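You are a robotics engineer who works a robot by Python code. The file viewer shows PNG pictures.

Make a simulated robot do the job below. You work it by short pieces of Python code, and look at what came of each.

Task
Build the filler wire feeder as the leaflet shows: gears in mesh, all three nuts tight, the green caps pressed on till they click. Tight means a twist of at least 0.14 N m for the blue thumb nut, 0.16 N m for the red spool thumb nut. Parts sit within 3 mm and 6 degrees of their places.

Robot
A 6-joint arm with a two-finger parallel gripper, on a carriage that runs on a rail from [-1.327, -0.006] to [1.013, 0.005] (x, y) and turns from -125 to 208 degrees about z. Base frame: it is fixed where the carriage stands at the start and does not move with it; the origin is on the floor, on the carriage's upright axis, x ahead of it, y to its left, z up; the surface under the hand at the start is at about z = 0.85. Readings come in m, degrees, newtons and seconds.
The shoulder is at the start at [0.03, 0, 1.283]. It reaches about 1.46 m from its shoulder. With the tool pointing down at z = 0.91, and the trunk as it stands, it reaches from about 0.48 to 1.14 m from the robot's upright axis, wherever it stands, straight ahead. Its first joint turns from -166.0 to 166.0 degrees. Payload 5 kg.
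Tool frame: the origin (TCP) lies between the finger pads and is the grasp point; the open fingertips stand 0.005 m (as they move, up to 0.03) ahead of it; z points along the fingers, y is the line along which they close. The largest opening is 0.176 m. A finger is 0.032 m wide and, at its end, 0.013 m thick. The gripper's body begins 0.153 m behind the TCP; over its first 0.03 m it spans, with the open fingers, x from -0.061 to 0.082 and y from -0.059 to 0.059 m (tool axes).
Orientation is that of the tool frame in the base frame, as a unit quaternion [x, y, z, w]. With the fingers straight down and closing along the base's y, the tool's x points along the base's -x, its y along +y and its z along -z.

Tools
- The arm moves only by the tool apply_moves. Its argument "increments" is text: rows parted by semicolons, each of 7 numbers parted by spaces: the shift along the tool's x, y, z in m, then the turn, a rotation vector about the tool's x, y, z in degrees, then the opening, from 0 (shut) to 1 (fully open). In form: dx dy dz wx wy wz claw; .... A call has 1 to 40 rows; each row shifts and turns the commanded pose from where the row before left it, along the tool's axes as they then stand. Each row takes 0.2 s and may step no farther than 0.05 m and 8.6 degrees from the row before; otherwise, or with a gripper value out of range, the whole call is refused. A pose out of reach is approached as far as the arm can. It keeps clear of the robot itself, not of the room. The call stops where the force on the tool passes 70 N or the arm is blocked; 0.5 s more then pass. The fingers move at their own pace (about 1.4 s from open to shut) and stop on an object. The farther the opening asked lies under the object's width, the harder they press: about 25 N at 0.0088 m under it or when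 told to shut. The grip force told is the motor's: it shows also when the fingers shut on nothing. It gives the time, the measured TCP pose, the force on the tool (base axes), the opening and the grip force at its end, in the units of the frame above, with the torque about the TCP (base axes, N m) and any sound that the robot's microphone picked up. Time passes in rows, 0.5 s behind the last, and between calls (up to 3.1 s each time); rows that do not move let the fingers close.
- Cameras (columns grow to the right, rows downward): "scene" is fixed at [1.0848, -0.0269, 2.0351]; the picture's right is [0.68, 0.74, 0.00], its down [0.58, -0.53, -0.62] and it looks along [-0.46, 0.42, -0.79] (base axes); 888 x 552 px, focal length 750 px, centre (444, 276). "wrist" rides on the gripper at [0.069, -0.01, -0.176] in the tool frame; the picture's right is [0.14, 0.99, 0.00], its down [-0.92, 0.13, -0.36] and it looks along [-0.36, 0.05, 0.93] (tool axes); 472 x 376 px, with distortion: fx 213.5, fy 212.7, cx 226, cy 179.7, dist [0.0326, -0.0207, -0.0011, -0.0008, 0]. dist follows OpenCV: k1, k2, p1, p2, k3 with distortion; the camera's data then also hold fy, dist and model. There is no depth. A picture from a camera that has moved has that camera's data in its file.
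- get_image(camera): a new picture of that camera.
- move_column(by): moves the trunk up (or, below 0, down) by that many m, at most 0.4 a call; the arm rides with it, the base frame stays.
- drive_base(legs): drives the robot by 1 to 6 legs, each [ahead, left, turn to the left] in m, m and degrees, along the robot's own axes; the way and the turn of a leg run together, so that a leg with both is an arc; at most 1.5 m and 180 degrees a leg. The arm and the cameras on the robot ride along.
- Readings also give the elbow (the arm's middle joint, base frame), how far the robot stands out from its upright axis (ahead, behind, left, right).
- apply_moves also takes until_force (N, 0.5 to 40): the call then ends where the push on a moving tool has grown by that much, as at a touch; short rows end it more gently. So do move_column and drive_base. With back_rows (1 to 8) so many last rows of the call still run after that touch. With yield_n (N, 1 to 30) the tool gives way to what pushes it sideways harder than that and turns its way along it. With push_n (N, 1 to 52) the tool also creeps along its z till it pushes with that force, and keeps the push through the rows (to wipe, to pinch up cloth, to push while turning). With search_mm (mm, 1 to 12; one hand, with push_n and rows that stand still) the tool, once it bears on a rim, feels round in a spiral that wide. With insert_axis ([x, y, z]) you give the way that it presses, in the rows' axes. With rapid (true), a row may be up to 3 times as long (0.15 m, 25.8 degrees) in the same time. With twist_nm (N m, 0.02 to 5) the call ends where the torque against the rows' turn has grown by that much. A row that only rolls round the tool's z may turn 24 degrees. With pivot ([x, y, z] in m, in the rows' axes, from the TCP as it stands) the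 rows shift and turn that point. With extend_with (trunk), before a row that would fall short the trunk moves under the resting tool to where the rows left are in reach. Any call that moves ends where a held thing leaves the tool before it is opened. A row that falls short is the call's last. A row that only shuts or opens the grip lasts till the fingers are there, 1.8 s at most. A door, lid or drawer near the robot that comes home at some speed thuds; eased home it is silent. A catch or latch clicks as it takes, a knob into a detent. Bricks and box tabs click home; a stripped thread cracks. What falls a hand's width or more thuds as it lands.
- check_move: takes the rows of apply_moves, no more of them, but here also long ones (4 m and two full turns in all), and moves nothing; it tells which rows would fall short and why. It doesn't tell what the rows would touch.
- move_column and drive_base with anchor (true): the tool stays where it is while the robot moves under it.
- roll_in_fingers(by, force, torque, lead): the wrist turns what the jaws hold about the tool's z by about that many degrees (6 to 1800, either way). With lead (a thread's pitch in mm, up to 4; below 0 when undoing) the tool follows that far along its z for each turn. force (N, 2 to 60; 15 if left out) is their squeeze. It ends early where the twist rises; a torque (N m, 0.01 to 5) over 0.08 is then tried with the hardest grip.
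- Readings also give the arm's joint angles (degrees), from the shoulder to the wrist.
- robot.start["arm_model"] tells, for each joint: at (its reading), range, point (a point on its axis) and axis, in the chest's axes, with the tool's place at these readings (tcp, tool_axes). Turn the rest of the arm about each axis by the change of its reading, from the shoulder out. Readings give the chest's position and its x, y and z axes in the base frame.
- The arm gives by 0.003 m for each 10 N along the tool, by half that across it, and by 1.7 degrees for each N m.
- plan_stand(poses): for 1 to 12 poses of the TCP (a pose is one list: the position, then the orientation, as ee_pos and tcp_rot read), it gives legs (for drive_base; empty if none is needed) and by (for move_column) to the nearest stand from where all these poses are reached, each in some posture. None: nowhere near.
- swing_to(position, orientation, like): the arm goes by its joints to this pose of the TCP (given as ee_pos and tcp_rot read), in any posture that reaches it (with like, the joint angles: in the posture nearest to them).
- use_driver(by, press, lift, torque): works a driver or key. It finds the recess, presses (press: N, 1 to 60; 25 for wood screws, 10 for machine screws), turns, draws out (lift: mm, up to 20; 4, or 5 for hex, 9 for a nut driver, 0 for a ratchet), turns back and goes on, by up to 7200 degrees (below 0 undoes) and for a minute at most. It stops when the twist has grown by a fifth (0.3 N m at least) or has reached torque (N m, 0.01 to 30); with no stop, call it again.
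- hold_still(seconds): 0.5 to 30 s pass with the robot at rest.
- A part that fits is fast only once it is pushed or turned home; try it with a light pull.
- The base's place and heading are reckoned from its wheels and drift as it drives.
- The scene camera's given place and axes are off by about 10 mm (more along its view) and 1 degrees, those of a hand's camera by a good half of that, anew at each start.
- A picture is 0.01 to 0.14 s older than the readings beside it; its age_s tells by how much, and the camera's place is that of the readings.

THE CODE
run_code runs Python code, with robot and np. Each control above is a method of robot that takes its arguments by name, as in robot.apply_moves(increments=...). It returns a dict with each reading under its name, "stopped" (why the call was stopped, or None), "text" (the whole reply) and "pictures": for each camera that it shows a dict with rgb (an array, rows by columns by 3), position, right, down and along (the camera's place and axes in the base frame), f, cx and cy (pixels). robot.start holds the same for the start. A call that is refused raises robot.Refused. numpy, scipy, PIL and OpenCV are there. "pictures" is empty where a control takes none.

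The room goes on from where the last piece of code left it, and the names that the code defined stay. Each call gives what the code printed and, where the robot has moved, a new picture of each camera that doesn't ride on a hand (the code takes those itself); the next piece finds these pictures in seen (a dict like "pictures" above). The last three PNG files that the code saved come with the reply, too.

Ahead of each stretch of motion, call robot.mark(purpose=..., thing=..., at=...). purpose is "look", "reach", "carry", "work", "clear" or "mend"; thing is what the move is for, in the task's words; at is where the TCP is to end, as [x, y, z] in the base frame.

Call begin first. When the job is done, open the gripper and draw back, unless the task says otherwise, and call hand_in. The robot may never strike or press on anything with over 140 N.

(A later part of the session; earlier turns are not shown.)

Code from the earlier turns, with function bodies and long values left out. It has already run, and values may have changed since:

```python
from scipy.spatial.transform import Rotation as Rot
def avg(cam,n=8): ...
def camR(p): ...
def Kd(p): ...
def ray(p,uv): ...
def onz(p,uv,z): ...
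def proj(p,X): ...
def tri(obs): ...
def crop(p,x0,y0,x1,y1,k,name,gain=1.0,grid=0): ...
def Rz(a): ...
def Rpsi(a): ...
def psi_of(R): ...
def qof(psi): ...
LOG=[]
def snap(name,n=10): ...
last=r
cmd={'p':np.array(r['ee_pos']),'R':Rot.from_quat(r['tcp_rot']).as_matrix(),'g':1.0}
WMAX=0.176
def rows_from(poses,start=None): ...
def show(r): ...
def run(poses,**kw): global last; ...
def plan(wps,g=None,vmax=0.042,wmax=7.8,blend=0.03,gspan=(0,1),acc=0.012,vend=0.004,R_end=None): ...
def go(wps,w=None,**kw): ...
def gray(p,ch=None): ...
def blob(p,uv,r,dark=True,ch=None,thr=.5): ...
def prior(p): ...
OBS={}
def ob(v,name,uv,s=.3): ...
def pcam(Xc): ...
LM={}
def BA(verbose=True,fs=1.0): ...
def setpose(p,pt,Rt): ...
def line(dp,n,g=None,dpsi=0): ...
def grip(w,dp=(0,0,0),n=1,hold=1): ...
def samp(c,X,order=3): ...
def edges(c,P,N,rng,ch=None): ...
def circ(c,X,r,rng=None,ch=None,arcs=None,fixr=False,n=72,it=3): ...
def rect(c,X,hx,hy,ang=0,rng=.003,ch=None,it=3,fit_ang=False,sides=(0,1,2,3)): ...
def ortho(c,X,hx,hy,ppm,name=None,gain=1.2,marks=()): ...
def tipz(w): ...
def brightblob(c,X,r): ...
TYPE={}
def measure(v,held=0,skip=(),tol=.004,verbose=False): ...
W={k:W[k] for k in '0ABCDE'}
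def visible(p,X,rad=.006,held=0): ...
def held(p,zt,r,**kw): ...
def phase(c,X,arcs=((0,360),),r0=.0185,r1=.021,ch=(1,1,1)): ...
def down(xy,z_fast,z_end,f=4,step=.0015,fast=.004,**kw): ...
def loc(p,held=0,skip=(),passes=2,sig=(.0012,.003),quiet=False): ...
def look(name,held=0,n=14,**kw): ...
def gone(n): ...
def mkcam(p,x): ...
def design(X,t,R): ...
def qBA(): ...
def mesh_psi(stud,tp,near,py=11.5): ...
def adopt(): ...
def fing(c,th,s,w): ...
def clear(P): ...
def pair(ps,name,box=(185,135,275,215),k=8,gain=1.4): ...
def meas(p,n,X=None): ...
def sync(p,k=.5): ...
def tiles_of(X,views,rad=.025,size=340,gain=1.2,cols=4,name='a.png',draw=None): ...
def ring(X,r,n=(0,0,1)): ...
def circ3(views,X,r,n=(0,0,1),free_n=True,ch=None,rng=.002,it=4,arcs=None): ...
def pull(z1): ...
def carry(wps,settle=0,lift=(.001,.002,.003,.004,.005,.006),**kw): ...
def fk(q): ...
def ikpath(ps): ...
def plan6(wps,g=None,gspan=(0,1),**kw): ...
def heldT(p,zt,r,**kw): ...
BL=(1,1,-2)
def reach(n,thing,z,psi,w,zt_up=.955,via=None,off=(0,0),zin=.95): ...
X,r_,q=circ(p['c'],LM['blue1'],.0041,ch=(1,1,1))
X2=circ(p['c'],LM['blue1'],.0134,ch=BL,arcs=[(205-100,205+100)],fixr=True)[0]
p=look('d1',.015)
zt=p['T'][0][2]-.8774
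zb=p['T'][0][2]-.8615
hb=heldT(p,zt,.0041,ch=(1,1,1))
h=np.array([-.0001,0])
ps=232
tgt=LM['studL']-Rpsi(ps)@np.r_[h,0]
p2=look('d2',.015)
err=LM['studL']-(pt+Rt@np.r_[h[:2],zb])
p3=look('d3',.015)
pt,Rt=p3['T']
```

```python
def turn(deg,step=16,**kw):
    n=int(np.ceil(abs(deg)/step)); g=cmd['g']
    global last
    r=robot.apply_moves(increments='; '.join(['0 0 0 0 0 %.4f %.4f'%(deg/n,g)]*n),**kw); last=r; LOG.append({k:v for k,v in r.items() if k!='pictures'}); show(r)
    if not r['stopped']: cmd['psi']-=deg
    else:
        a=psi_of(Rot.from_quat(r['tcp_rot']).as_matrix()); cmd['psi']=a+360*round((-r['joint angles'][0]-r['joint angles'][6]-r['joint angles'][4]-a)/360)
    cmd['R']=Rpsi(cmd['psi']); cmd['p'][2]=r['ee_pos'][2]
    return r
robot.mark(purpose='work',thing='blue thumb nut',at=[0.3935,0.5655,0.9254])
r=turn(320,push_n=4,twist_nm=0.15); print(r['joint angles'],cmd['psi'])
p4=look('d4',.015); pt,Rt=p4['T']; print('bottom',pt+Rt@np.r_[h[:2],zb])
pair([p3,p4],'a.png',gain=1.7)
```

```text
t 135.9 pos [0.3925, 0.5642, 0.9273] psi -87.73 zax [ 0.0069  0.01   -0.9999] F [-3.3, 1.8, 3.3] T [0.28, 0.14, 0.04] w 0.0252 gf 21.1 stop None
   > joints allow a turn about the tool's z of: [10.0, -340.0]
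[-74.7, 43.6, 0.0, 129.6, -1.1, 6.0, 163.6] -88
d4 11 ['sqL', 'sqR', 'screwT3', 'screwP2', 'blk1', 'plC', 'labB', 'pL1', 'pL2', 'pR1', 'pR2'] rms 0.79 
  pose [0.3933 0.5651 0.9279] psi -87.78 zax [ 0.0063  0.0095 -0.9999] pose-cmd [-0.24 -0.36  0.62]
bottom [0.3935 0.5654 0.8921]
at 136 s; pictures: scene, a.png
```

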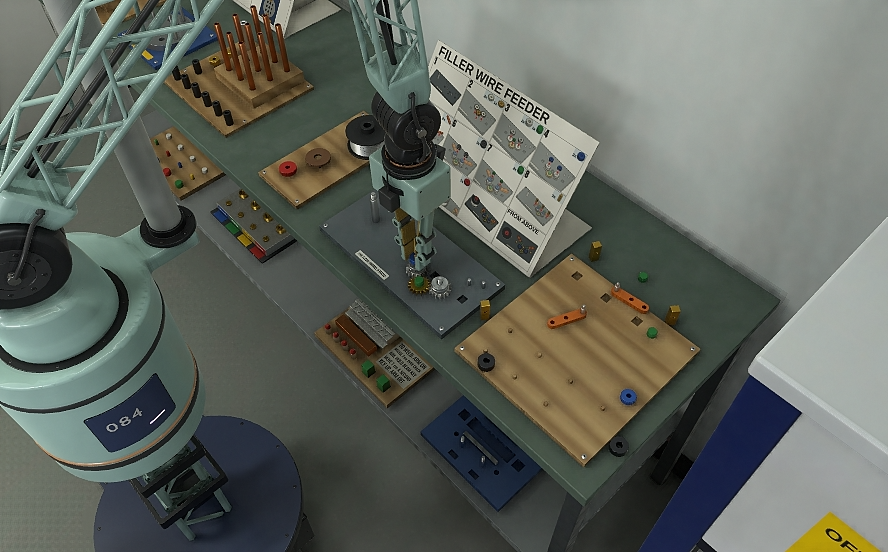

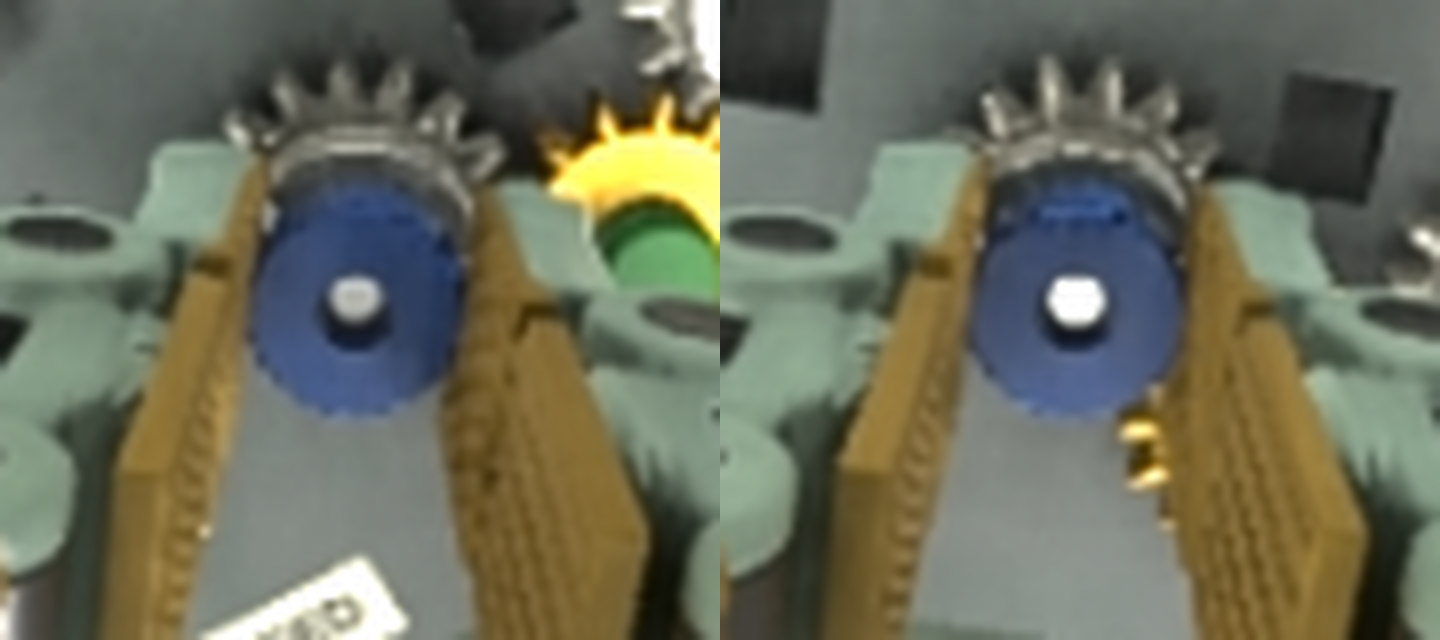

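```python
def roll(by,torque,lead=3,force=20):
    global last
    r=robot.roll_in_fingers(by=by,force=force,torque=torque,lead=lead); last=r; LOG.append({k:v for k,v in r.items() if k!='pictures'}); show(r); print(r['joint angles'])
    a=psi_of(Rot.from_quat(r['tcp_rot']).as_matrix()); cmd['psi']=a+360*round((-r['joint angles'][0]-r['joint angles'][6]-r['joint angles'][4]-a)/360)
    cmd['R']=Rpsi(cmd['psi']); cmd['p'][2]=r['ee_pos'][2]; cmd['g']=r['width']/WMAX
    return r
r=roll(600,0.21)
p5=look('d5',.015); pt,Rt=p5['T']
print(circ(p5['c'],[.3934,.5654,.9055],.0134,ch=BL),circ(p5['c'],[.3934,.5654,.9055],.0042))
pair([p4,p5],'a.png',gain=1.7)
```

```text
t 180.0 pos [0.3934, 0.5652, 0.926] psi 31.33 zax [ 0.0135  0.0038 -0.9999] F [-1.2, 0.6, 0.7] T [0.01, 0.0, -0.03] w 0.0383 gf 0.0 stop None
   > mean force: [0.22, -0.07, 0.2]
   > fingers rolled: 600.0
   > strokes: 5
[-75.0, 43.8, 0.0, 129.3, -5.7, 6.5, 49.3]
d5 8 ['sqL', 'screwP2', 'plC', 'labA', 'labB', 'pL2', 'pR1', 'pR2'] rms 0.47 
  pose [0.3936 0.5654 0.9261] psi 31.36 zax [ 0.01    0.0032 -0.9999] pose-cmd [ 0.14 -0.09  0.14]
(array([0.3932, 0.565 , 0.9055]), np.float64(0.014129824015034377), 0.30678162236204154) (array([0.3937, 0.5656, 0.9055]), np.float64(0.004342838275102224), 0.08881808430891835)
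at 180 s; pictures: scene, a.png
```

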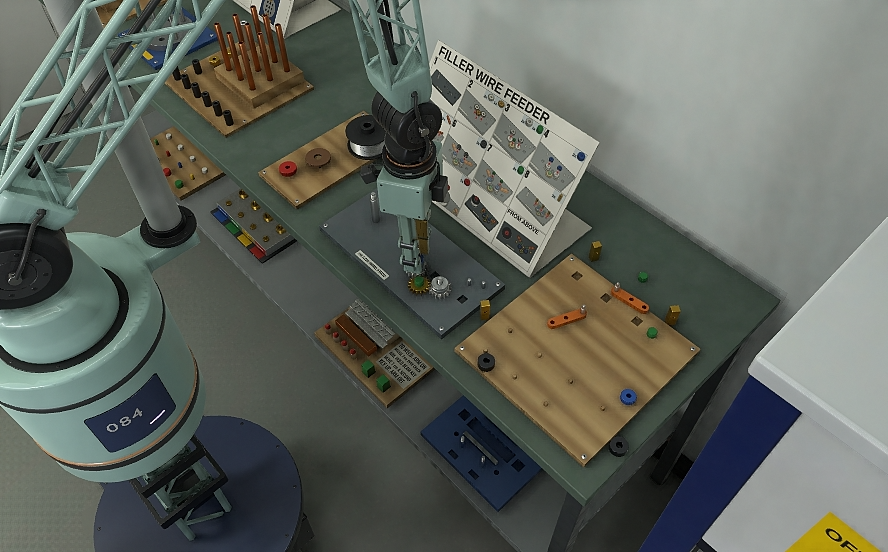

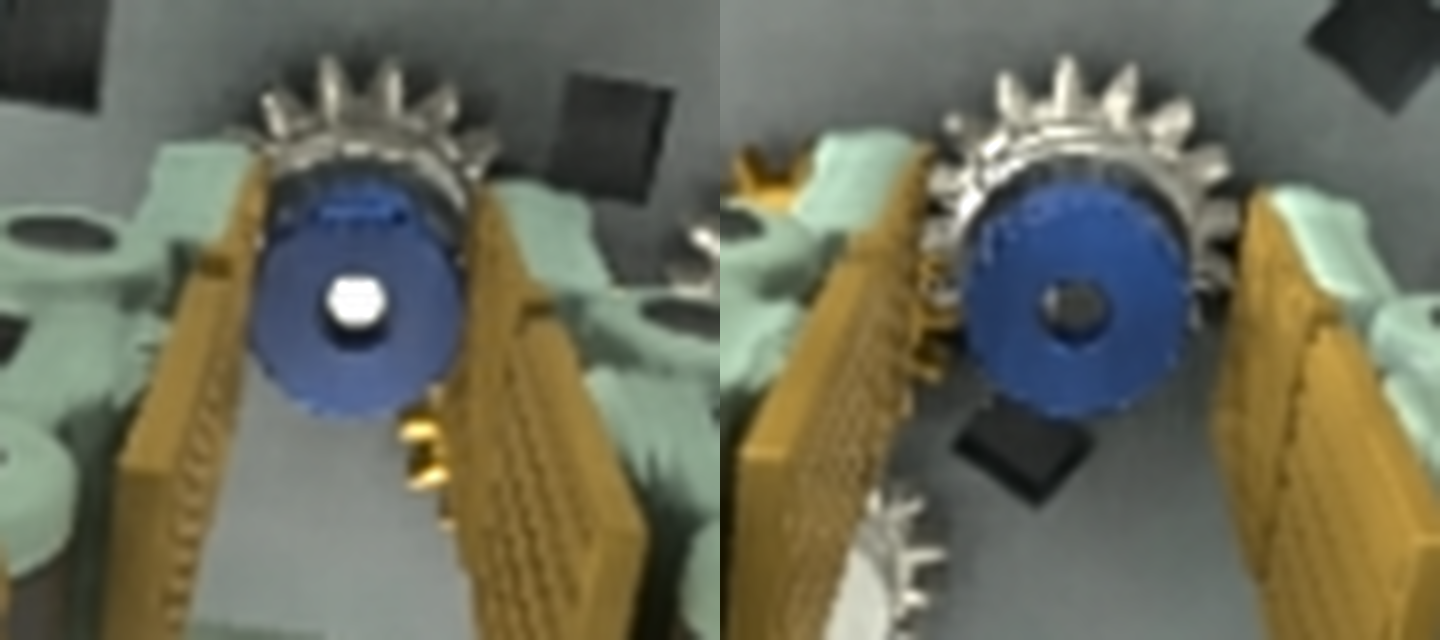

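```python
print(LOG[-1]['text'])
r=roll(480,0.21,lead=1.25,force=25)
p6=look('d6',.015); pt,Rt=p6['T']
print(circ(p6['c'],[.3934,.5654,.9055],.0134,ch=BL),circ(p6['c'],[.3934,.5654,.9055],.0042))
pair([p5,p6],'a.png',gain=1.7)
```

```text
time_s: 180.0
ee_pos: [0.3934, 0.5652, 0.926]
tcp_rot: [-0.27, 0.963, 0.0, 0.007]
force: [-1.2, 0.6, 0.7]
mean force: [0.22, -0.07, 0.2]
wrist_torque: [0.01, 0.0, -0.03]
width: 0.0383
grasp_force: 0.0
joint angles: [-75.0, 43.8, 0.0, 129.3, -5.7, 6.5, 49.3]
elbow: [0.3616, 0.4657, 1.7226]
trunk travel left (down, up): [-0.25, 0.1]
robot x, y, heading: [0.2047, 0.0004, -0.2]
stands out: [1.037, 1.764, 0.636, 0.247]
chest position: [0.2069, 0.0007, 1.2829]
chest axes: [[1.0, -0.0013, 0.0], [0.0013, 1.0, 0.0], [0.0, 0.0, 1.0]]
fingers rolled: 600.0
strokes: 5
t 202.3 pos [0.3933, 0.5649, 0.9258] psi 119.33 zax [-0.0056  0.0102 -0.9999] F [0.5, -0.7, 0.9] T [-0.02, 0.0, 0.0] w 0.0383 gf 0.1 stop the twist at the wrist rose to the torque asked for
   > mean force: [-0.17, 0.03, -0.01]
   > fingers rolled: 140.0
   > strokes: 4
   > stopped: the twist at the wrist rose to the torque asked for
[-74.4, 43.8, 0.0, 129.3, 3.6, 6.5, -48.6]
d6 10 ['sqR', 'screwP1', 'screwP2', 'plC', 'labA', 'labB', 'pL1', 'pL2', 'pR1', 'pR2'] rms 0.43 
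  pose [0.3935 0.5652 0.9257] psi 119.50 zax [-0.003   0.0067 -1.    ] pose-cmd [ 0.03 -0.24 -0.12]
(array([0.3933, 0.5655, 0.9055]), np.float64(0.013314474058188263), 0.07753765501187665) (array([0.393 , 0.5655, 0.9055]), np.float64(0.00426875683986476), 0.14971689127779306)
at 202 s; pictures: scene, a.png
```

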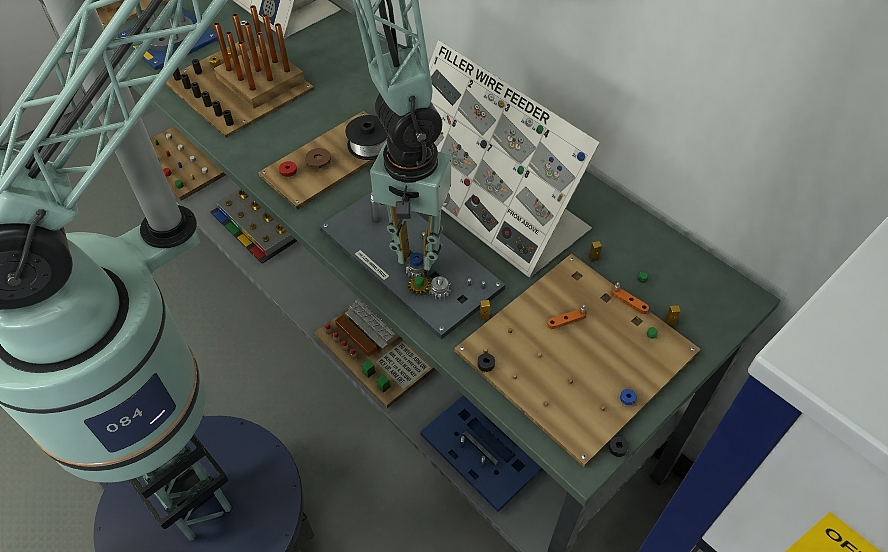

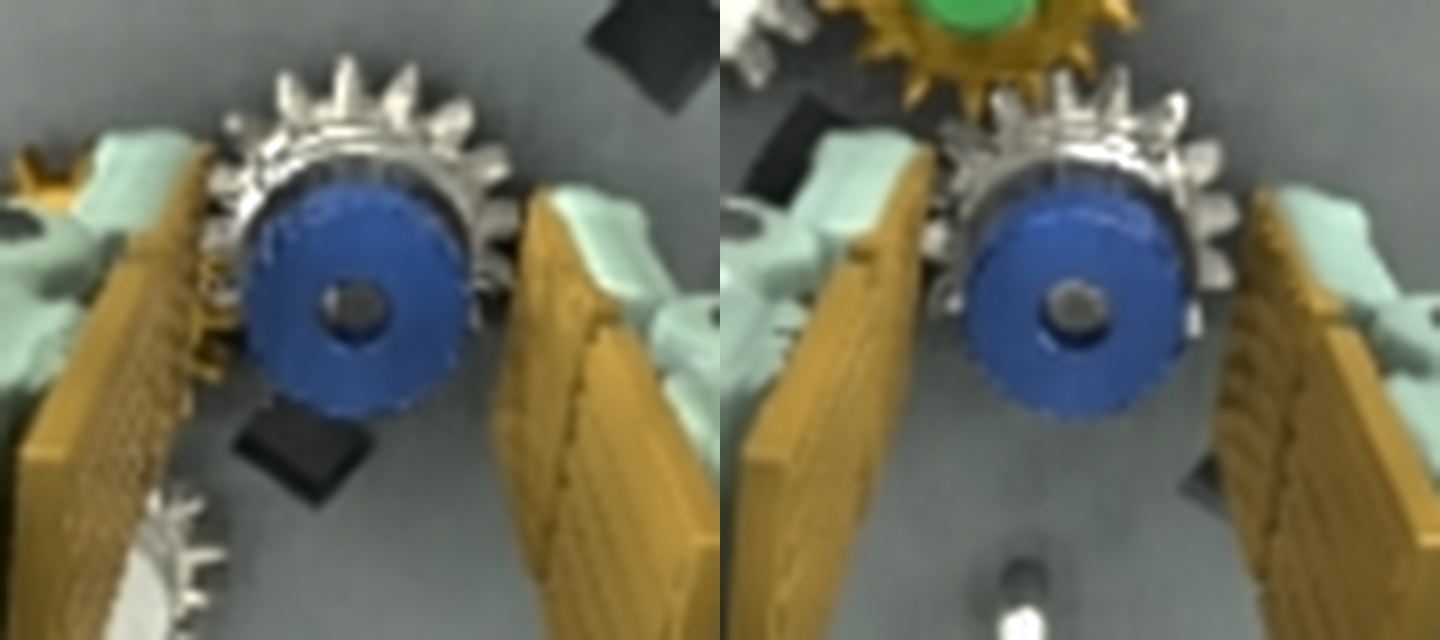

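```python
def synclean(p,k=.7):
    Rv=Rpsi(cmd['psi']); E=Rot.from_matrix(p['T'][1]@Rv.T).as_rotvec(); cmd['R']=Rot.from_rotvec(E*k).as_matrix()@Rv
sync(p6,.8); cmd['psi']=119.5; synclean(p6,.75)
reach('blue2','blue thumb nut',0.8972,175,0.04,zt_up=.96)
p=look('e0',.0); X,r_,q=circ(p['c'],LM['blue2'],.0041,ch=(1,1,1)); X2=circ(p['c'],LM['blue2'],.0134,ch=BL,arcs=[(175-100,175+100)],fixr=True)[0]
print(X,r_,X2,p['T'][1].T@(X-p['T'][0]))
sync(p,.6); gone('blue2')
grip(0.016,dp=np.r_[X[:2],.8972]-cmd['p'],hold=2)
p=look('e1',.015); zt=p['T'][0][2]-.8774; zb=p['T'][0][2]-.8615; hb=heldT(p,zt,.0041,ch=(1,1,1)); ho=heldT(p,zt,.0134,ch=BL,arcs=[(-60,60)],fixr=True); print(zt,zb,hb,ho)
crop(W['e0'],0,0,472,376,3,'b.png',1.2,20)
```

```text
t 206.0 pos [0.8522, 0.6402, 0.8961] psi 174.96 zax [-0.0021 -0.0019 -1.    ] F [-0.3, 0.2, -0.8] T [0.03, -0.02, 0.04] w 0.0398 gf 0.1 stop None
   > joints allow a turn about the tool's z of: [300.0, -40.0]
   meas-cmd mm [-2.1 -4.  -1.1]
e0 7 ['screwT1', 'screwT2', 'L1a', 'blue2', 'blk2', 'trB', 'trC'] rms 1.34 
  pose [0.8542 0.6402 0.8953] psi 174.83 zax [-0.0025 -0.0008 -1.    ] pose-cmd [-0.07 -3.99 -1.86]
[0.854  0.6441 0.8774] 0.00430500624658227 [0.8545 0.6446 0.8774] [-0.0005 -0.0039  0.0179]
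t 207.1 pos [0.8529, 0.6425, 0.897] psi 174.84 zax [ 0. -0. -1.] F [-2.1, 0.5, 0.9] T [0.02, -0.02, 0.0] w 0.0251 gf 22.4 stop None
   > mean force: [0.3, -0.1, 0.31]
   > joints allow a turn about the tool's z of: [300.0, -40.0]
   meas-cmd mm [-1.1 -1.6 -0.2]
e1 5 ['screwT1', 'screwT2', 'blk2', 'trB', 'trC'] rms 1.25 
  pose [0.8538 0.6431 0.8968] psi 174.74 zax [-0.0006  0.0003 -1.    ] pose-cmd [-0.15 -0.99 -0.39]
0.019414511969414572 0.035314511969414486 (array([0.0001, 0.0004, 0.0194]), np.float64(0.004342332103578045), 0.16128553778330895) (array([ 0.0006, -0.    ,  0.0194]), 0.0134, 0.08459047014023399)
at 207 s; pictures: scene, b.png
```

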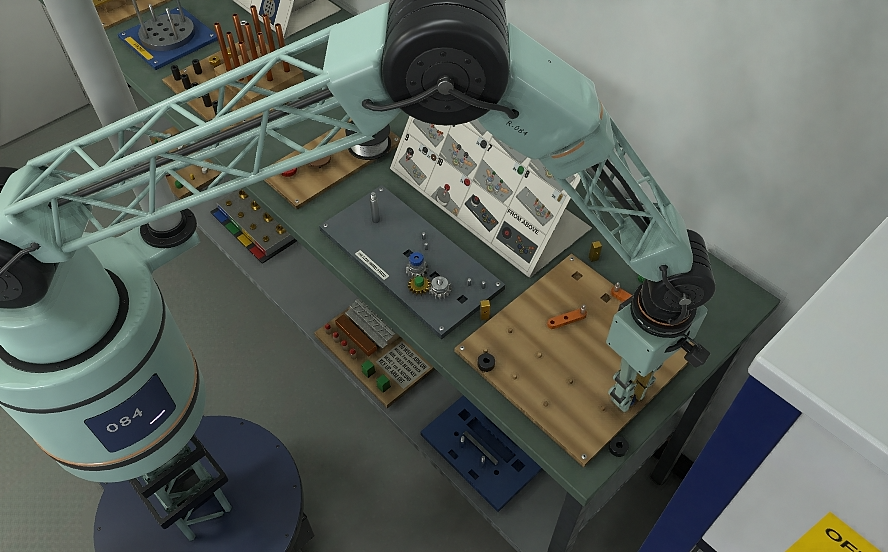

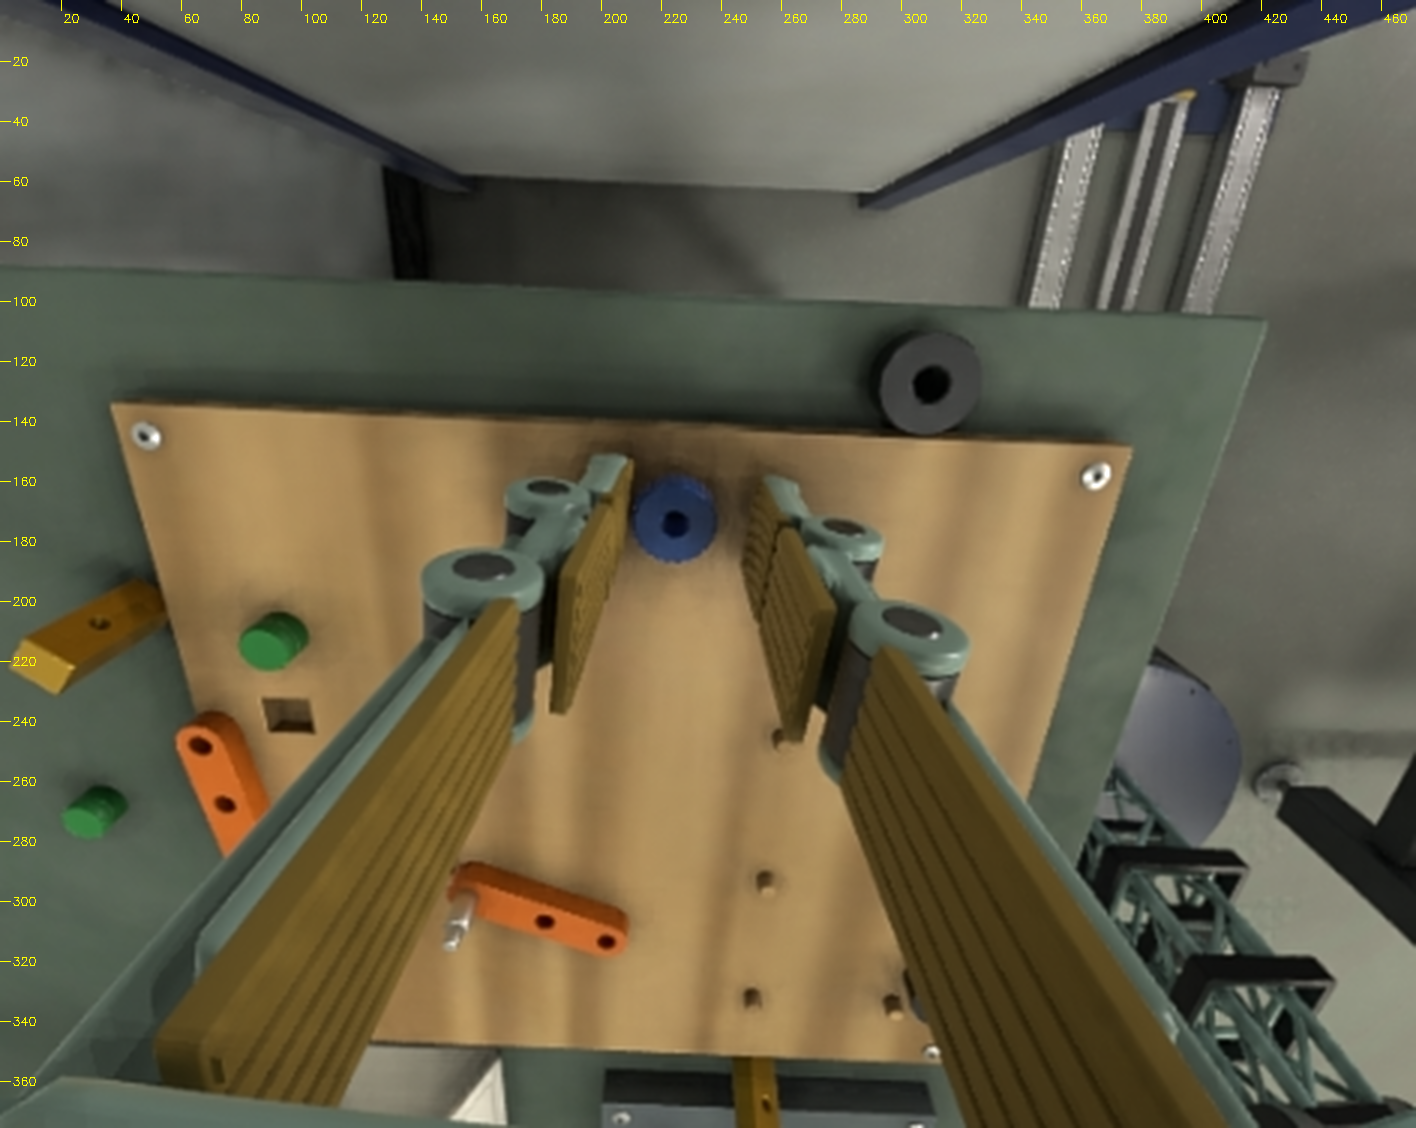

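```python
def syncpsi(p,k=.6):
    d=(psi_of(p['T'][1])-psi_of(cmd['R'])+180)%360-180; cmd['R']=Rz(d*k)@cmd['R']; cmd['psi']+=d*k
sync(p,.7); syncpsi(p,1)
h=np.array([.0003,0]); ps=227
tgt=LM['studR']-Rpsi(ps)@np.r_[h,0]; tgt[2]=0.9027+zb+.004
robot.mark(purpose='carry',thing='blue thumb nut',at=[tgt[0],tgt[1],0.9305])
carry([(np.r_[cmd['p'][:2],.952],175),(np.r_[tgt[:2],.962],ps),(tgt,ps)])
p2=look('e2',.015); print(heldT(p2,zt,.0134,ch=BL,arcs=[(-60,60)],fixr=True))
pt,Rt=p2['T']; err=LM['studR']-(pt+Rt@np.r_[h[:2],zb]); print('err',err*1000)
sync(p2,.6 if np.linalg.norm(err[:2])<.0015 else .8); syncpsi(p2)
r=down(tgt,0.9395,0.922,f=4,step=.0012)
p3=look('e3',.015); pt,Rt=p3['T']; print('bottom',pt+Rt@np.r_[h[:2],zb],LM['studR'])
pair([p2,p3],'a.png',gain=1.7)
```

```text
t 212.9 pos [0.4599, 0.566, 0.9429] psi -132.97 zax [-0.0061  0.0039 -1.    ] F [-0.2, 0.0, 0.1] T [0.01, -0.03, 0.01] w 0.0251 gf 22.2 stop None
   > joints allow a turn about the tool's z of: [330.0, -10.0]
   meas-cmd mm [0.2 0.6 0.9]
e2 11 ['sqR', 'screwT3', 'screwP1', 'screwP2', 'blk1', 'plC', 'plD', 'pL1', 'pL2', 'pR1', 'pR2'] rms 0.66 
  pose [0.461  0.5663 0.9424] psi -132.94 zax [-0.0052  0.0036 -1.    ] pose-cmd [1.33 0.82 0.41]
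(array([0.0005, 0.0003, 0.0194]), 0.0134, 0.12745037066648196)
err [-1.1431 -0.9474 -4.4963]
t 215.8 pos [0.4581, 0.5655, 0.9294] psi -132.97 zax [-0.0061  0.0039 -1.    ] F [0.5, -0.9, -0.3] T [0.02, -0.08, -0.04] w 0.0251 gf 22.0 stop stopped in row 12: the force on the tool changed by as much as was asked; the commanded pose now lies on the row's line, as far along as the tool got
   > joints allow a turn about the tool's z of: [330.0, -10.0]
   > stopped in row 12: the force on the tool changed by as much as was asked; the commanded pose now lies on the row's line, as far along as the tool got
   meas-cmd mm [-1.6  0.1  7.4]
   stop z 0.9294 0.9301
e3 11 ['sqR', 'screwT3', 'screwP1', 'screwP2', 'blk1', 'plC', 'plD', 'pL1', 'pL2', 'pR1', 'pR2'] rms 0.57 
  pose [0.4593 0.5657 0.9299] psi -132.93 zax [-0.0041  0.0036 -1.    ] pose-cmd [-0.36  0.31  0.14]
bottom [0.4594 0.5661 0.8946] [0.4599 0.5657 0.9026]
at 216 s; pictures: scene, a.png
```

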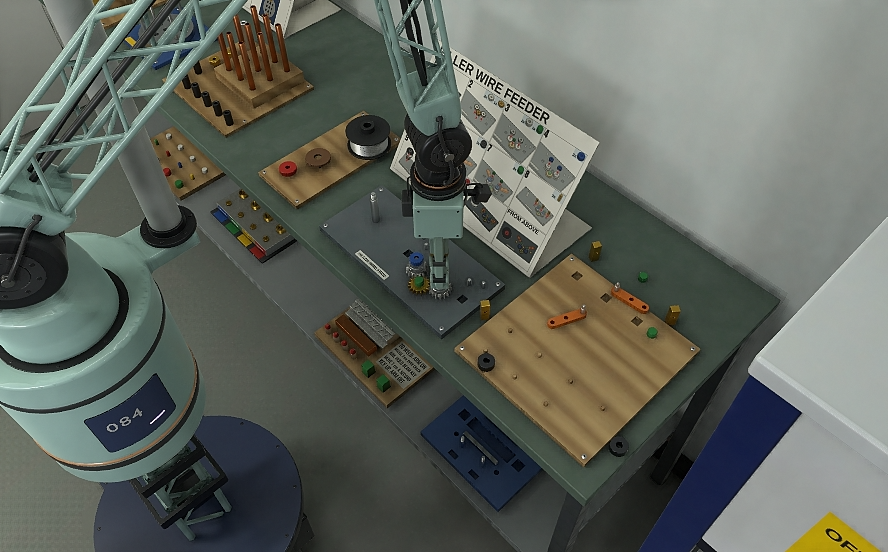

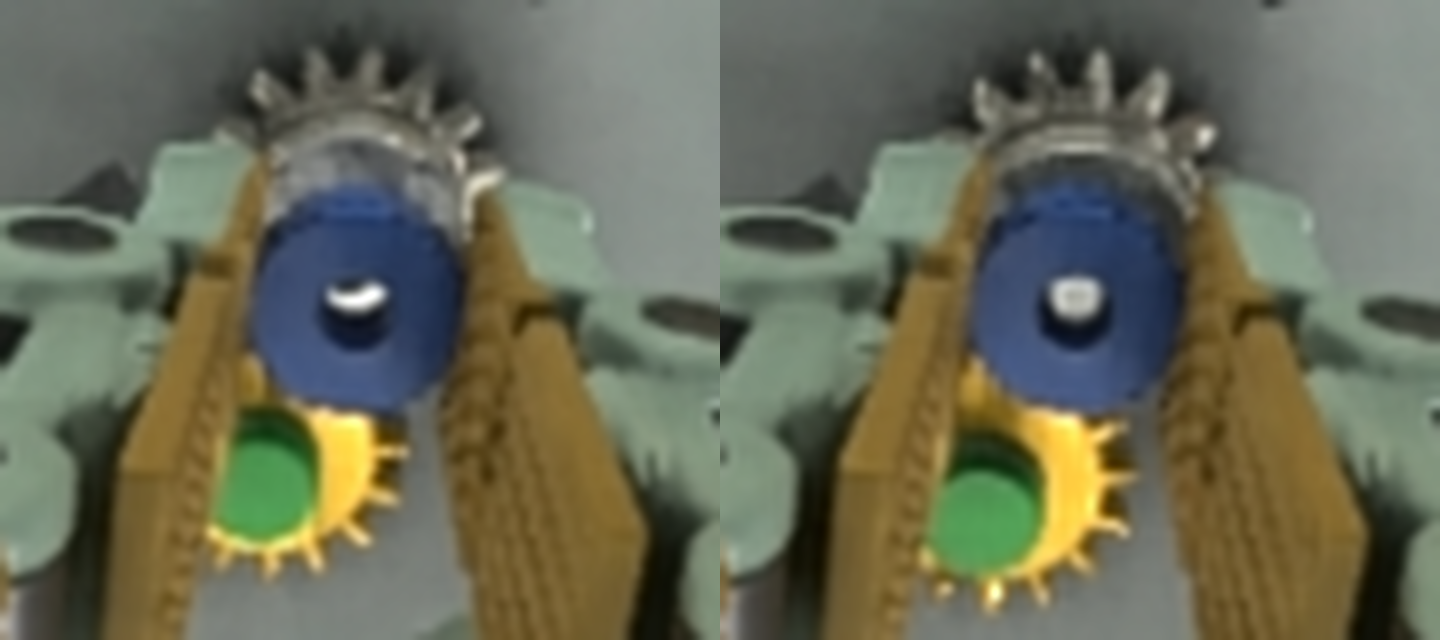

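```python
robot.mark(purpose='work',thing='blue thumb nut',at=[0.4598,0.5656,0.925])
r=turn(300,push_n=4,twist_nm=0.15); print(r['joint angles'],cmd['psi'])
p4=look('e4',.015); pt,Rt=p4['T']; print('bottom',pt+Rt@np.r_[h[:2],zb])
assert not r['stopped']
r=roll(1080,0.21,lead=1.25,force=25)
p6=look('e5',.015); pt,Rt=p6['T']
print(circ(p6['c'],[.4599,.5657,.9055],.0134,ch=BL),circ(p6['c'],[.4599,.5657,.9055],.0042))
pair([p4,p6],'a.png',gain=1.7)
```

```text
t 221.2 pos [0.4587, 0.566, 0.9277] psi -73.49 zax [ 0.0052  0.0036 -1.    ] F [5.7, 1.1, 4.4] T [-0.5, -0.3, 0.0] w 0.0251 gf 22.3 stop None
   > joints allow a turn about the tool's z of: [30.0, -310.0]
[-68.7, 44.1, 0.0, 126.5, -1.0, 9.1, 143.1] -72.96619948232916
e4 12 ['sqL', 'sqM', 'screwT1', 'screwP2', 'L1a', 'plC', 'labA', 'labB', 'pL1', 'pL2', 'pR1', 'pR2'] rms 0.64 
  pose [0.4591 0.5664 0.9278] psi -73.35 zax [ 0.0015  0.0081 -1.    ] pose-cmd [-0.55  0.93  0.06]
bottom [0.4591 0.5669 0.8924]
t 283.6 pos [0.4581, 0.5636, 0.9183] psi -123.15 zax [-0.0235  0.035  -0.9991] F [-0.7, 0.7, 0.0] T [0.0, 0.0, 0.02] w 0.0384 gf 0.0 stop None
   > mean force: [0.27, 0.63, 0.59]
   > fingers rolled: 273.0
   > strokes: 9
[-67.6, 44.8, 0.0, 127.5, 17.3, 6.7, 173.5]
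e5 8 ['sqR', 'screwT3', 'screwP2', 'blk1', 'pL1', 'pL2', 'pR1', 'pR2'] rms 0.81 
  pose [0.4587 0.5653 0.9191] psi -123.02 zax [-0.023   0.0273 -0.9994] pose-cmd [-1.01 -0.14  0.8 ]
(array([0.4591, 0.5655, 0.9055]), np.float64(0.013423857293858362), 0.11918033893418997) (array([0.4597, 0.5667, 0.9055]), np.float64(0.0030377804634613885), 0.02565523065550554)
at 284 s; pictures: scene, a.png
```

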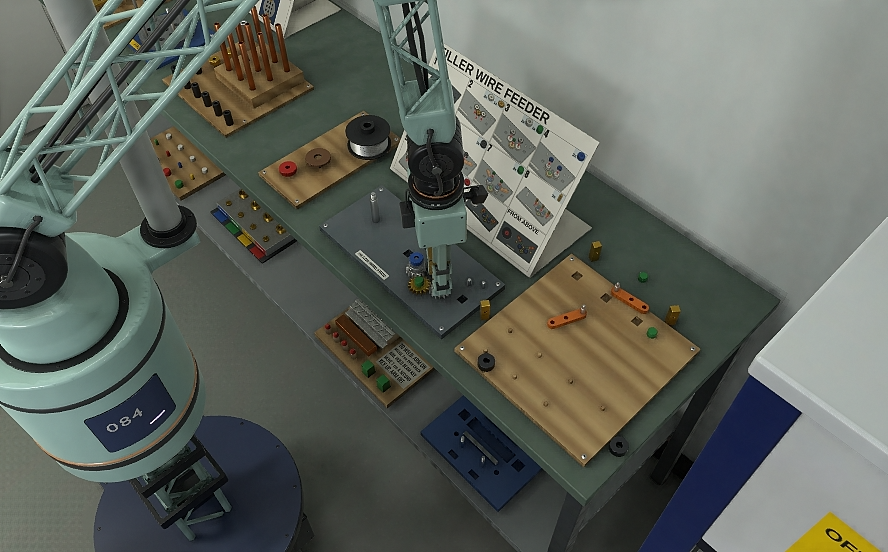

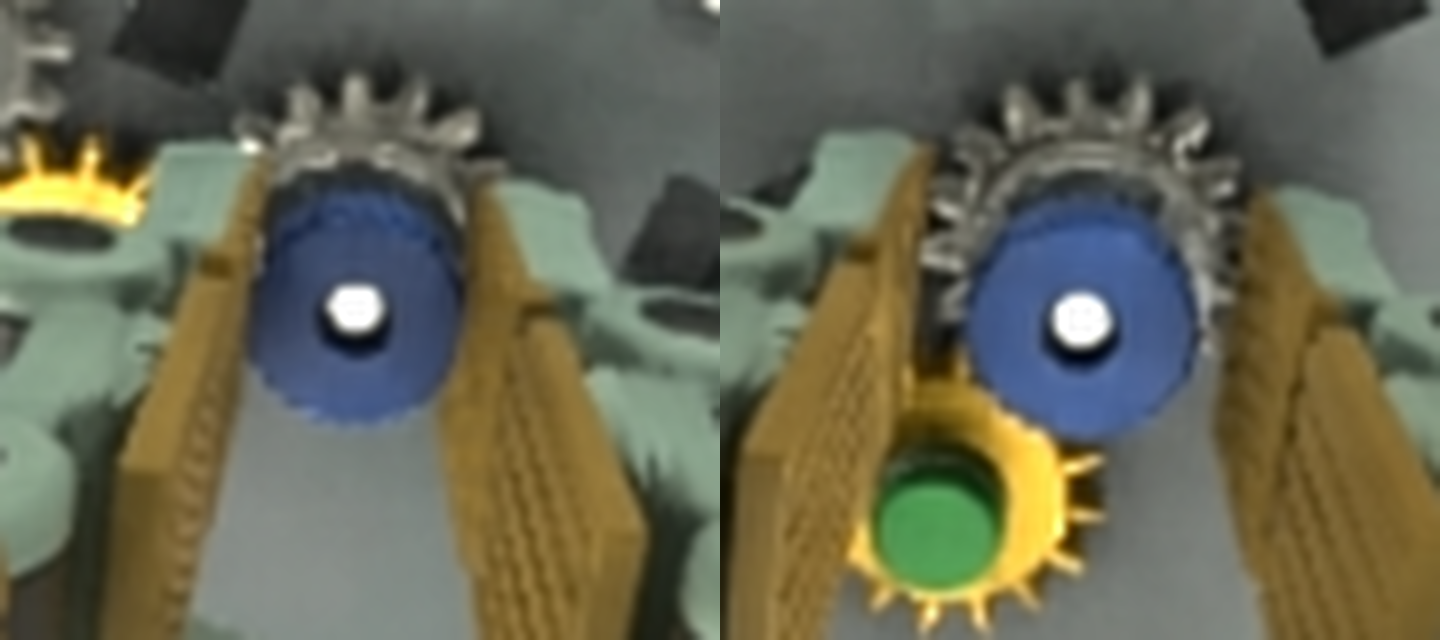

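```python
print(LOG[-1]['text'])
cmd['p']=p6['T'][0].copy(); cmd['psi']=psi_of(p6['T'][1]); cmd['R']=Rot.from_matrix([p6['T'][1],Rot.from_quat(last['tcp_rot']).as_matrix()]).mean().as_matrix()
robot.mark(purpose='mend',thing='blue thumb nut',at=[0.4599,0.5657,0.9275])
go([([0.4599,0.5657,0.9275],cmd['psi']+35)],w=0.04,wmax=7.5)
print(last['joint angles'])
p=look('e6',.015)
```

```text
time_s: 283.6
ee_pos: [0.4581, 0.5636, 0.9183]
tcp_rot: [0.879, 0.476, -0.002, -0.021]
force: [-0.7, 0.7, 0.0]
mean force: [0.27, 0.63, 0.59]
wrist_torque: [0.0, 0.0, 0.02]
width: 0.0384
grasp_force: 0.0
joint angles: [-67.6, 44.8, 0.0, 127.5, 17.3, 6.7, 173.5]
elbow: [0.4237, 0.4495, 1.7122]
trunk travel left (down, up): [-0.25, 0.1]
robot x, y, heading: [0.2047, 0.0004, -0.2]
stands out: [1.037, 1.764, 0.641, 0.247]
chest position: [0.2068, 0.0008, 1.2832]
chest axes: [[1.0, -0.0013, 0.0], [0.0013, 1.0, 0.0], [0.0, 0.0, 1.0]]
fingers rolled: 273.0
strokes: 9
t 285.6 pos [0.4594, 0.5656, 0.9275] psi -88.38 zax [ 0.0043 -0.0042 -1.    ] F [0.4, -0.4, -0.4] T [0.03, 0.04, 0.01] w 0.0393 gf 0.0 stop None
   > joints allow a turn about the tool's z of: [10.0, -330.0]
   meas-cmd mm [-0.5 -0.1  0. ]
[-68.7, 44.2, 0.0, 126.2, -1.7, 9.7, 158.7]
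e6 10 ['sqL', 'screwP2', 'L1a', 'blk1', 'plC', 'labB', 'pL1', 'pL2', 'pR1', 'pR2'] rms 0.74 
  pose [0.4604 0.5658 0.9278] psi -88.26 zax [ 0.0038 -0.0025 -1.    ] pose-cmd [0.5  0.09 0.32]
at 286 s; pictures: scene
```

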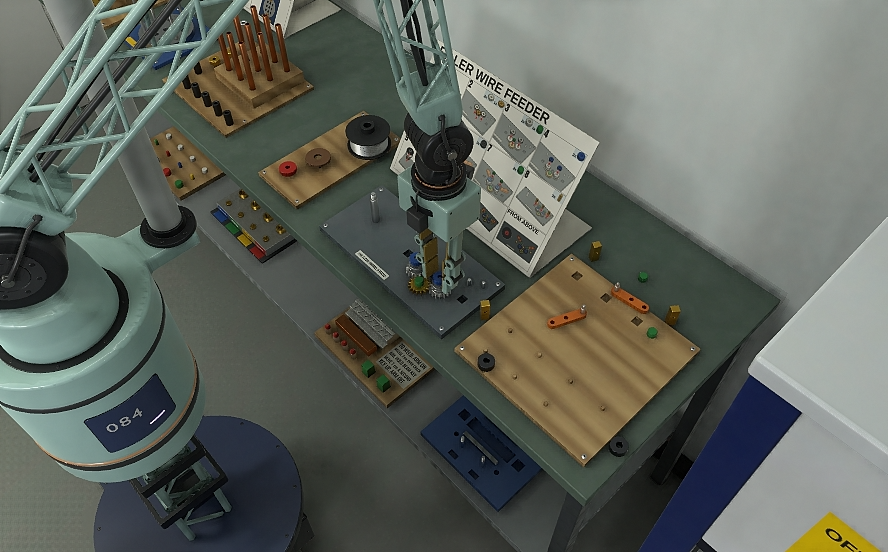

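```python
sync(p,.5); syncpsi(p); synclean(p,.5)
print(circ(p['c'],[.4599,.5657,.9072],.0134,ch=BL))
go([([0.4599,0.5657,0.9275],cmd['psi']+10)],wmax=7.5) if False else None
n=10; tot=-(140-cmd['psi'])
first=[(np.array([0.4599,0.5657,0.9275]),Rpsi(cmd['psi']+8),cmd['g'])]
rest=(140-cmd['psi']-8)
rows=rows_from(first)+'; '+'; '.join(['0 0 0 0 0 %.4f %.4f'%(-rest*f,cmd['g']) for f in np.array([16,22,23,23,23,23,23,23,22,15,7])/220])
r=robot.apply_moves(increments=rows); last=r; show(r); print(r['joint angles'])
cmd.update(p=np.array([0.4599,0.5657,0.9275]),psi=140,R=Rpsi(140))
p=look('e7',.015)
assert np.linalg.norm(p['T'][0][:2]-[.4599,.5657])<.0015
robot.mark(purpose='work',thing='blue thumb nut',at=[0.4598,0.5656,0.9255])
r=roll(720,0.21,lead=1.25,force=25)
p6=look('e8',.015); pt,Rt=p6['T']
print(circ(p6['c'],[.4599,.5657,.9055],.0134,ch=BL),circ(p6['c'],[.4599,.5657,.9055],.0042))
pair([p,p6],'a.png',gain=1.7)
```

```text
(array([0.4593, 0.5658, 0.9072]), np.float64(0.013481969789637735), 0.15197524883892366)
t 289.1 pos [0.459, 0.566, 0.9284] psi 140.23 zax [ 0.0012 -0.0026 -1.    ] F [-1.1, -0.6, -0.2] T [0.0, -0.04, -0.01] w 0.0393 gf 0.1 stop None
   > joints allow a turn about the tool's z of: [240.0, -100.0]
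[-68.8, 44.2, 0.0, 126.1, -1.1, 9.9, -70.5]
e7 10 ['sqR', 'screwT3', 'screwP1', 'screwP2', 'L1a', 'plC', 'plD', 'pL1', 'pL2', 'pR2'] rms 0.36 
  pose [0.4601 0.5662 0.9281] psi 140.35 zax [ 0.0018 -0.0025 -1.    ] pose-cmd [0.18 0.5  0.56]
t 324.0 pos [0.4585, 0.5667, 0.9271] psi 44.67 zax [ 0.0034 -0.0029 -1.    ] F [0.8, -1.2, 0.5] T [-0.06, 0.03, 0.0] w 0.0393 gf 0.1 stop the twist at the wrist rose to the torque asked for
   > mean force: [-0.08, 0.18, 0.21]
   > fingers rolled: 507.0
   > strokes: 5
   > stopped: the twist at the wrist rose to the torque asked for
[-68.7, 44.2, 0.0, 126.3, -1.2, 9.4, 25.1]
e8 13 ['sqL', 'sqT1', 'sqT2', 'screwT3', 'screwP1', 'screwP2', 'plC', 'plD', 'labA', 'pL1', 'pL2', 'pR1', 'pR2'] rms 0.41 
  pose [0.4598 0.5661 0.9273] psi 44.84 zax [ 0.002 -0.    -1.   ] pose-cmd [-0.09  0.4   0.18]
(array([0.4593, 0.5655, 0.9055]), np.float64(0.013520039102661042), 0.1254071770461215) (array([0.4605, 0.5663, 0.9055]), np.float64(0.0036836658082478736), 0.1789303973865708)
at 324 s; pictures: scene, a.png
```

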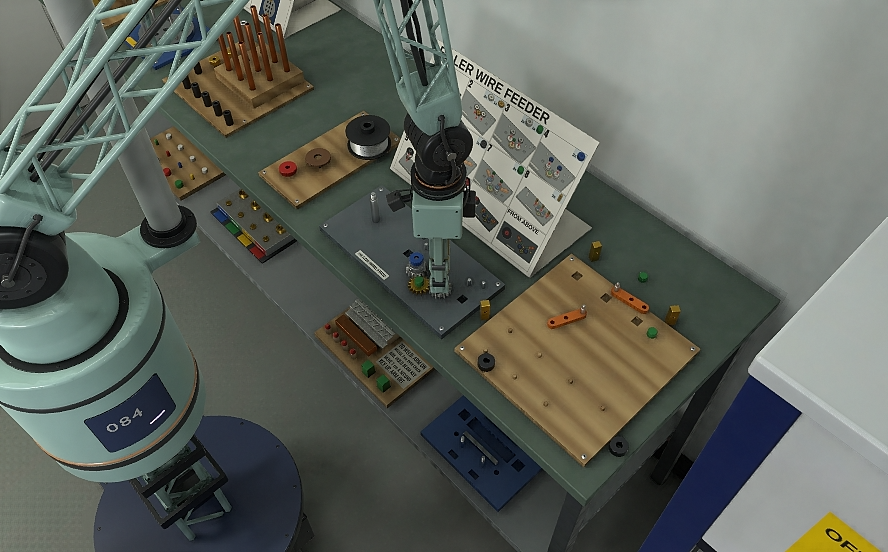

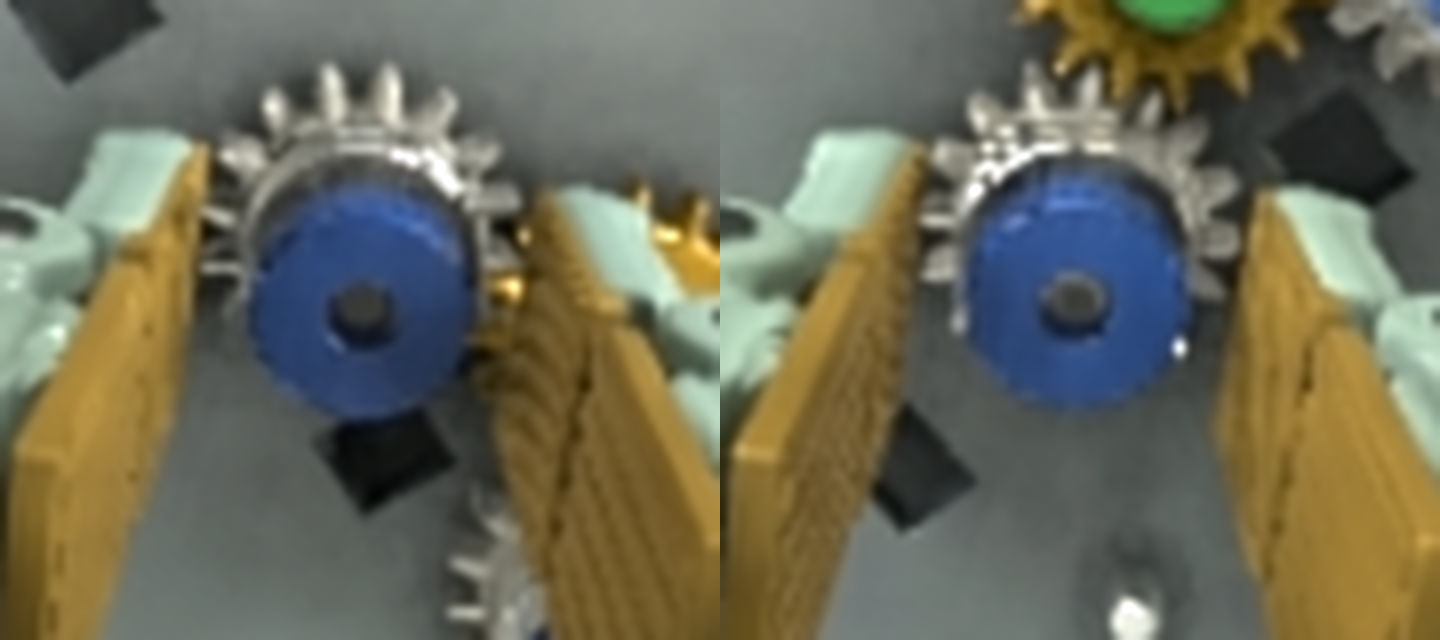

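```python
sync(p6,.8); syncpsi(p6,1); synclean(p6,.6)
def ang(a,b): d=np.array(b)-a; return np.degrees(np.arctan2(d[1],d[0]))
LM['L1c']=(LM['L1a']+LM['L1b'])/2; LM['L2c']=(LM['L2a']+LM['L2b'])/2
a1=ang(LM['L1a'],LM['L1b']); print(a1,np.linalg.norm(LM['L1a']-LM['L1b']),np.linalg.norm(LM['pL1']-LM['pL2']),ang(LM['pL2'],LM['pL1']),ang(LM['pR2'],LM['pR1']))
reach('L1c','orange lever',0.8954,a1,0.034,zt_up=.962)
p=look('f0',.0)
Xa=circ(p['c'],LM['L1a'],.0042,ch=(1,1,1),rng=.003); Xb=circ(p['c'],LM['L1b'],.0042,ch=(1,1,1),rng=.003); print(Xa,Xb)
crop(p,0,0,472,376,3,'b.png',1.2,20)
```

```text
68.00473053753623 0.027977923360423228 0.02781891309604506 -31.7720024269858 -147.42036973904052
t 326.9 pos [0.663, 0.6773, 0.8973] psi 67.82 zax [ 0.0011 -0.0017 -1.    ] F [-0.2, 0.2, 0.0] T [-0.03, 0.01, -0.01] w 0.0346 gf 0.0 stop None
   > joints allow a turn about the tool's z of: [180.0, -160.0]
   meas-cmd mm [-1.8 -1.   1.9]
f0 7 ['sqT2', 'screwP2', 'L1a', 'L1b', 'plC', 'pR1', 'pR2'] rms 0.52 
  pose [0.6633 0.6775 0.8967] psi 67.92 zax [ 0.0008 -0.0002 -1.    ] pose-cmd [-1.51 -0.73  1.3 ]
(array([0.6596, 0.6654, 0.8716]), np.float64(0.004206668892228811), 0.05726415997083657) (array([0.67  , 0.6912, 0.8716]), np.float64(0.004206450961410235), 0.029729239709140473)
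at 327 s; pictures: scene, b.png
```

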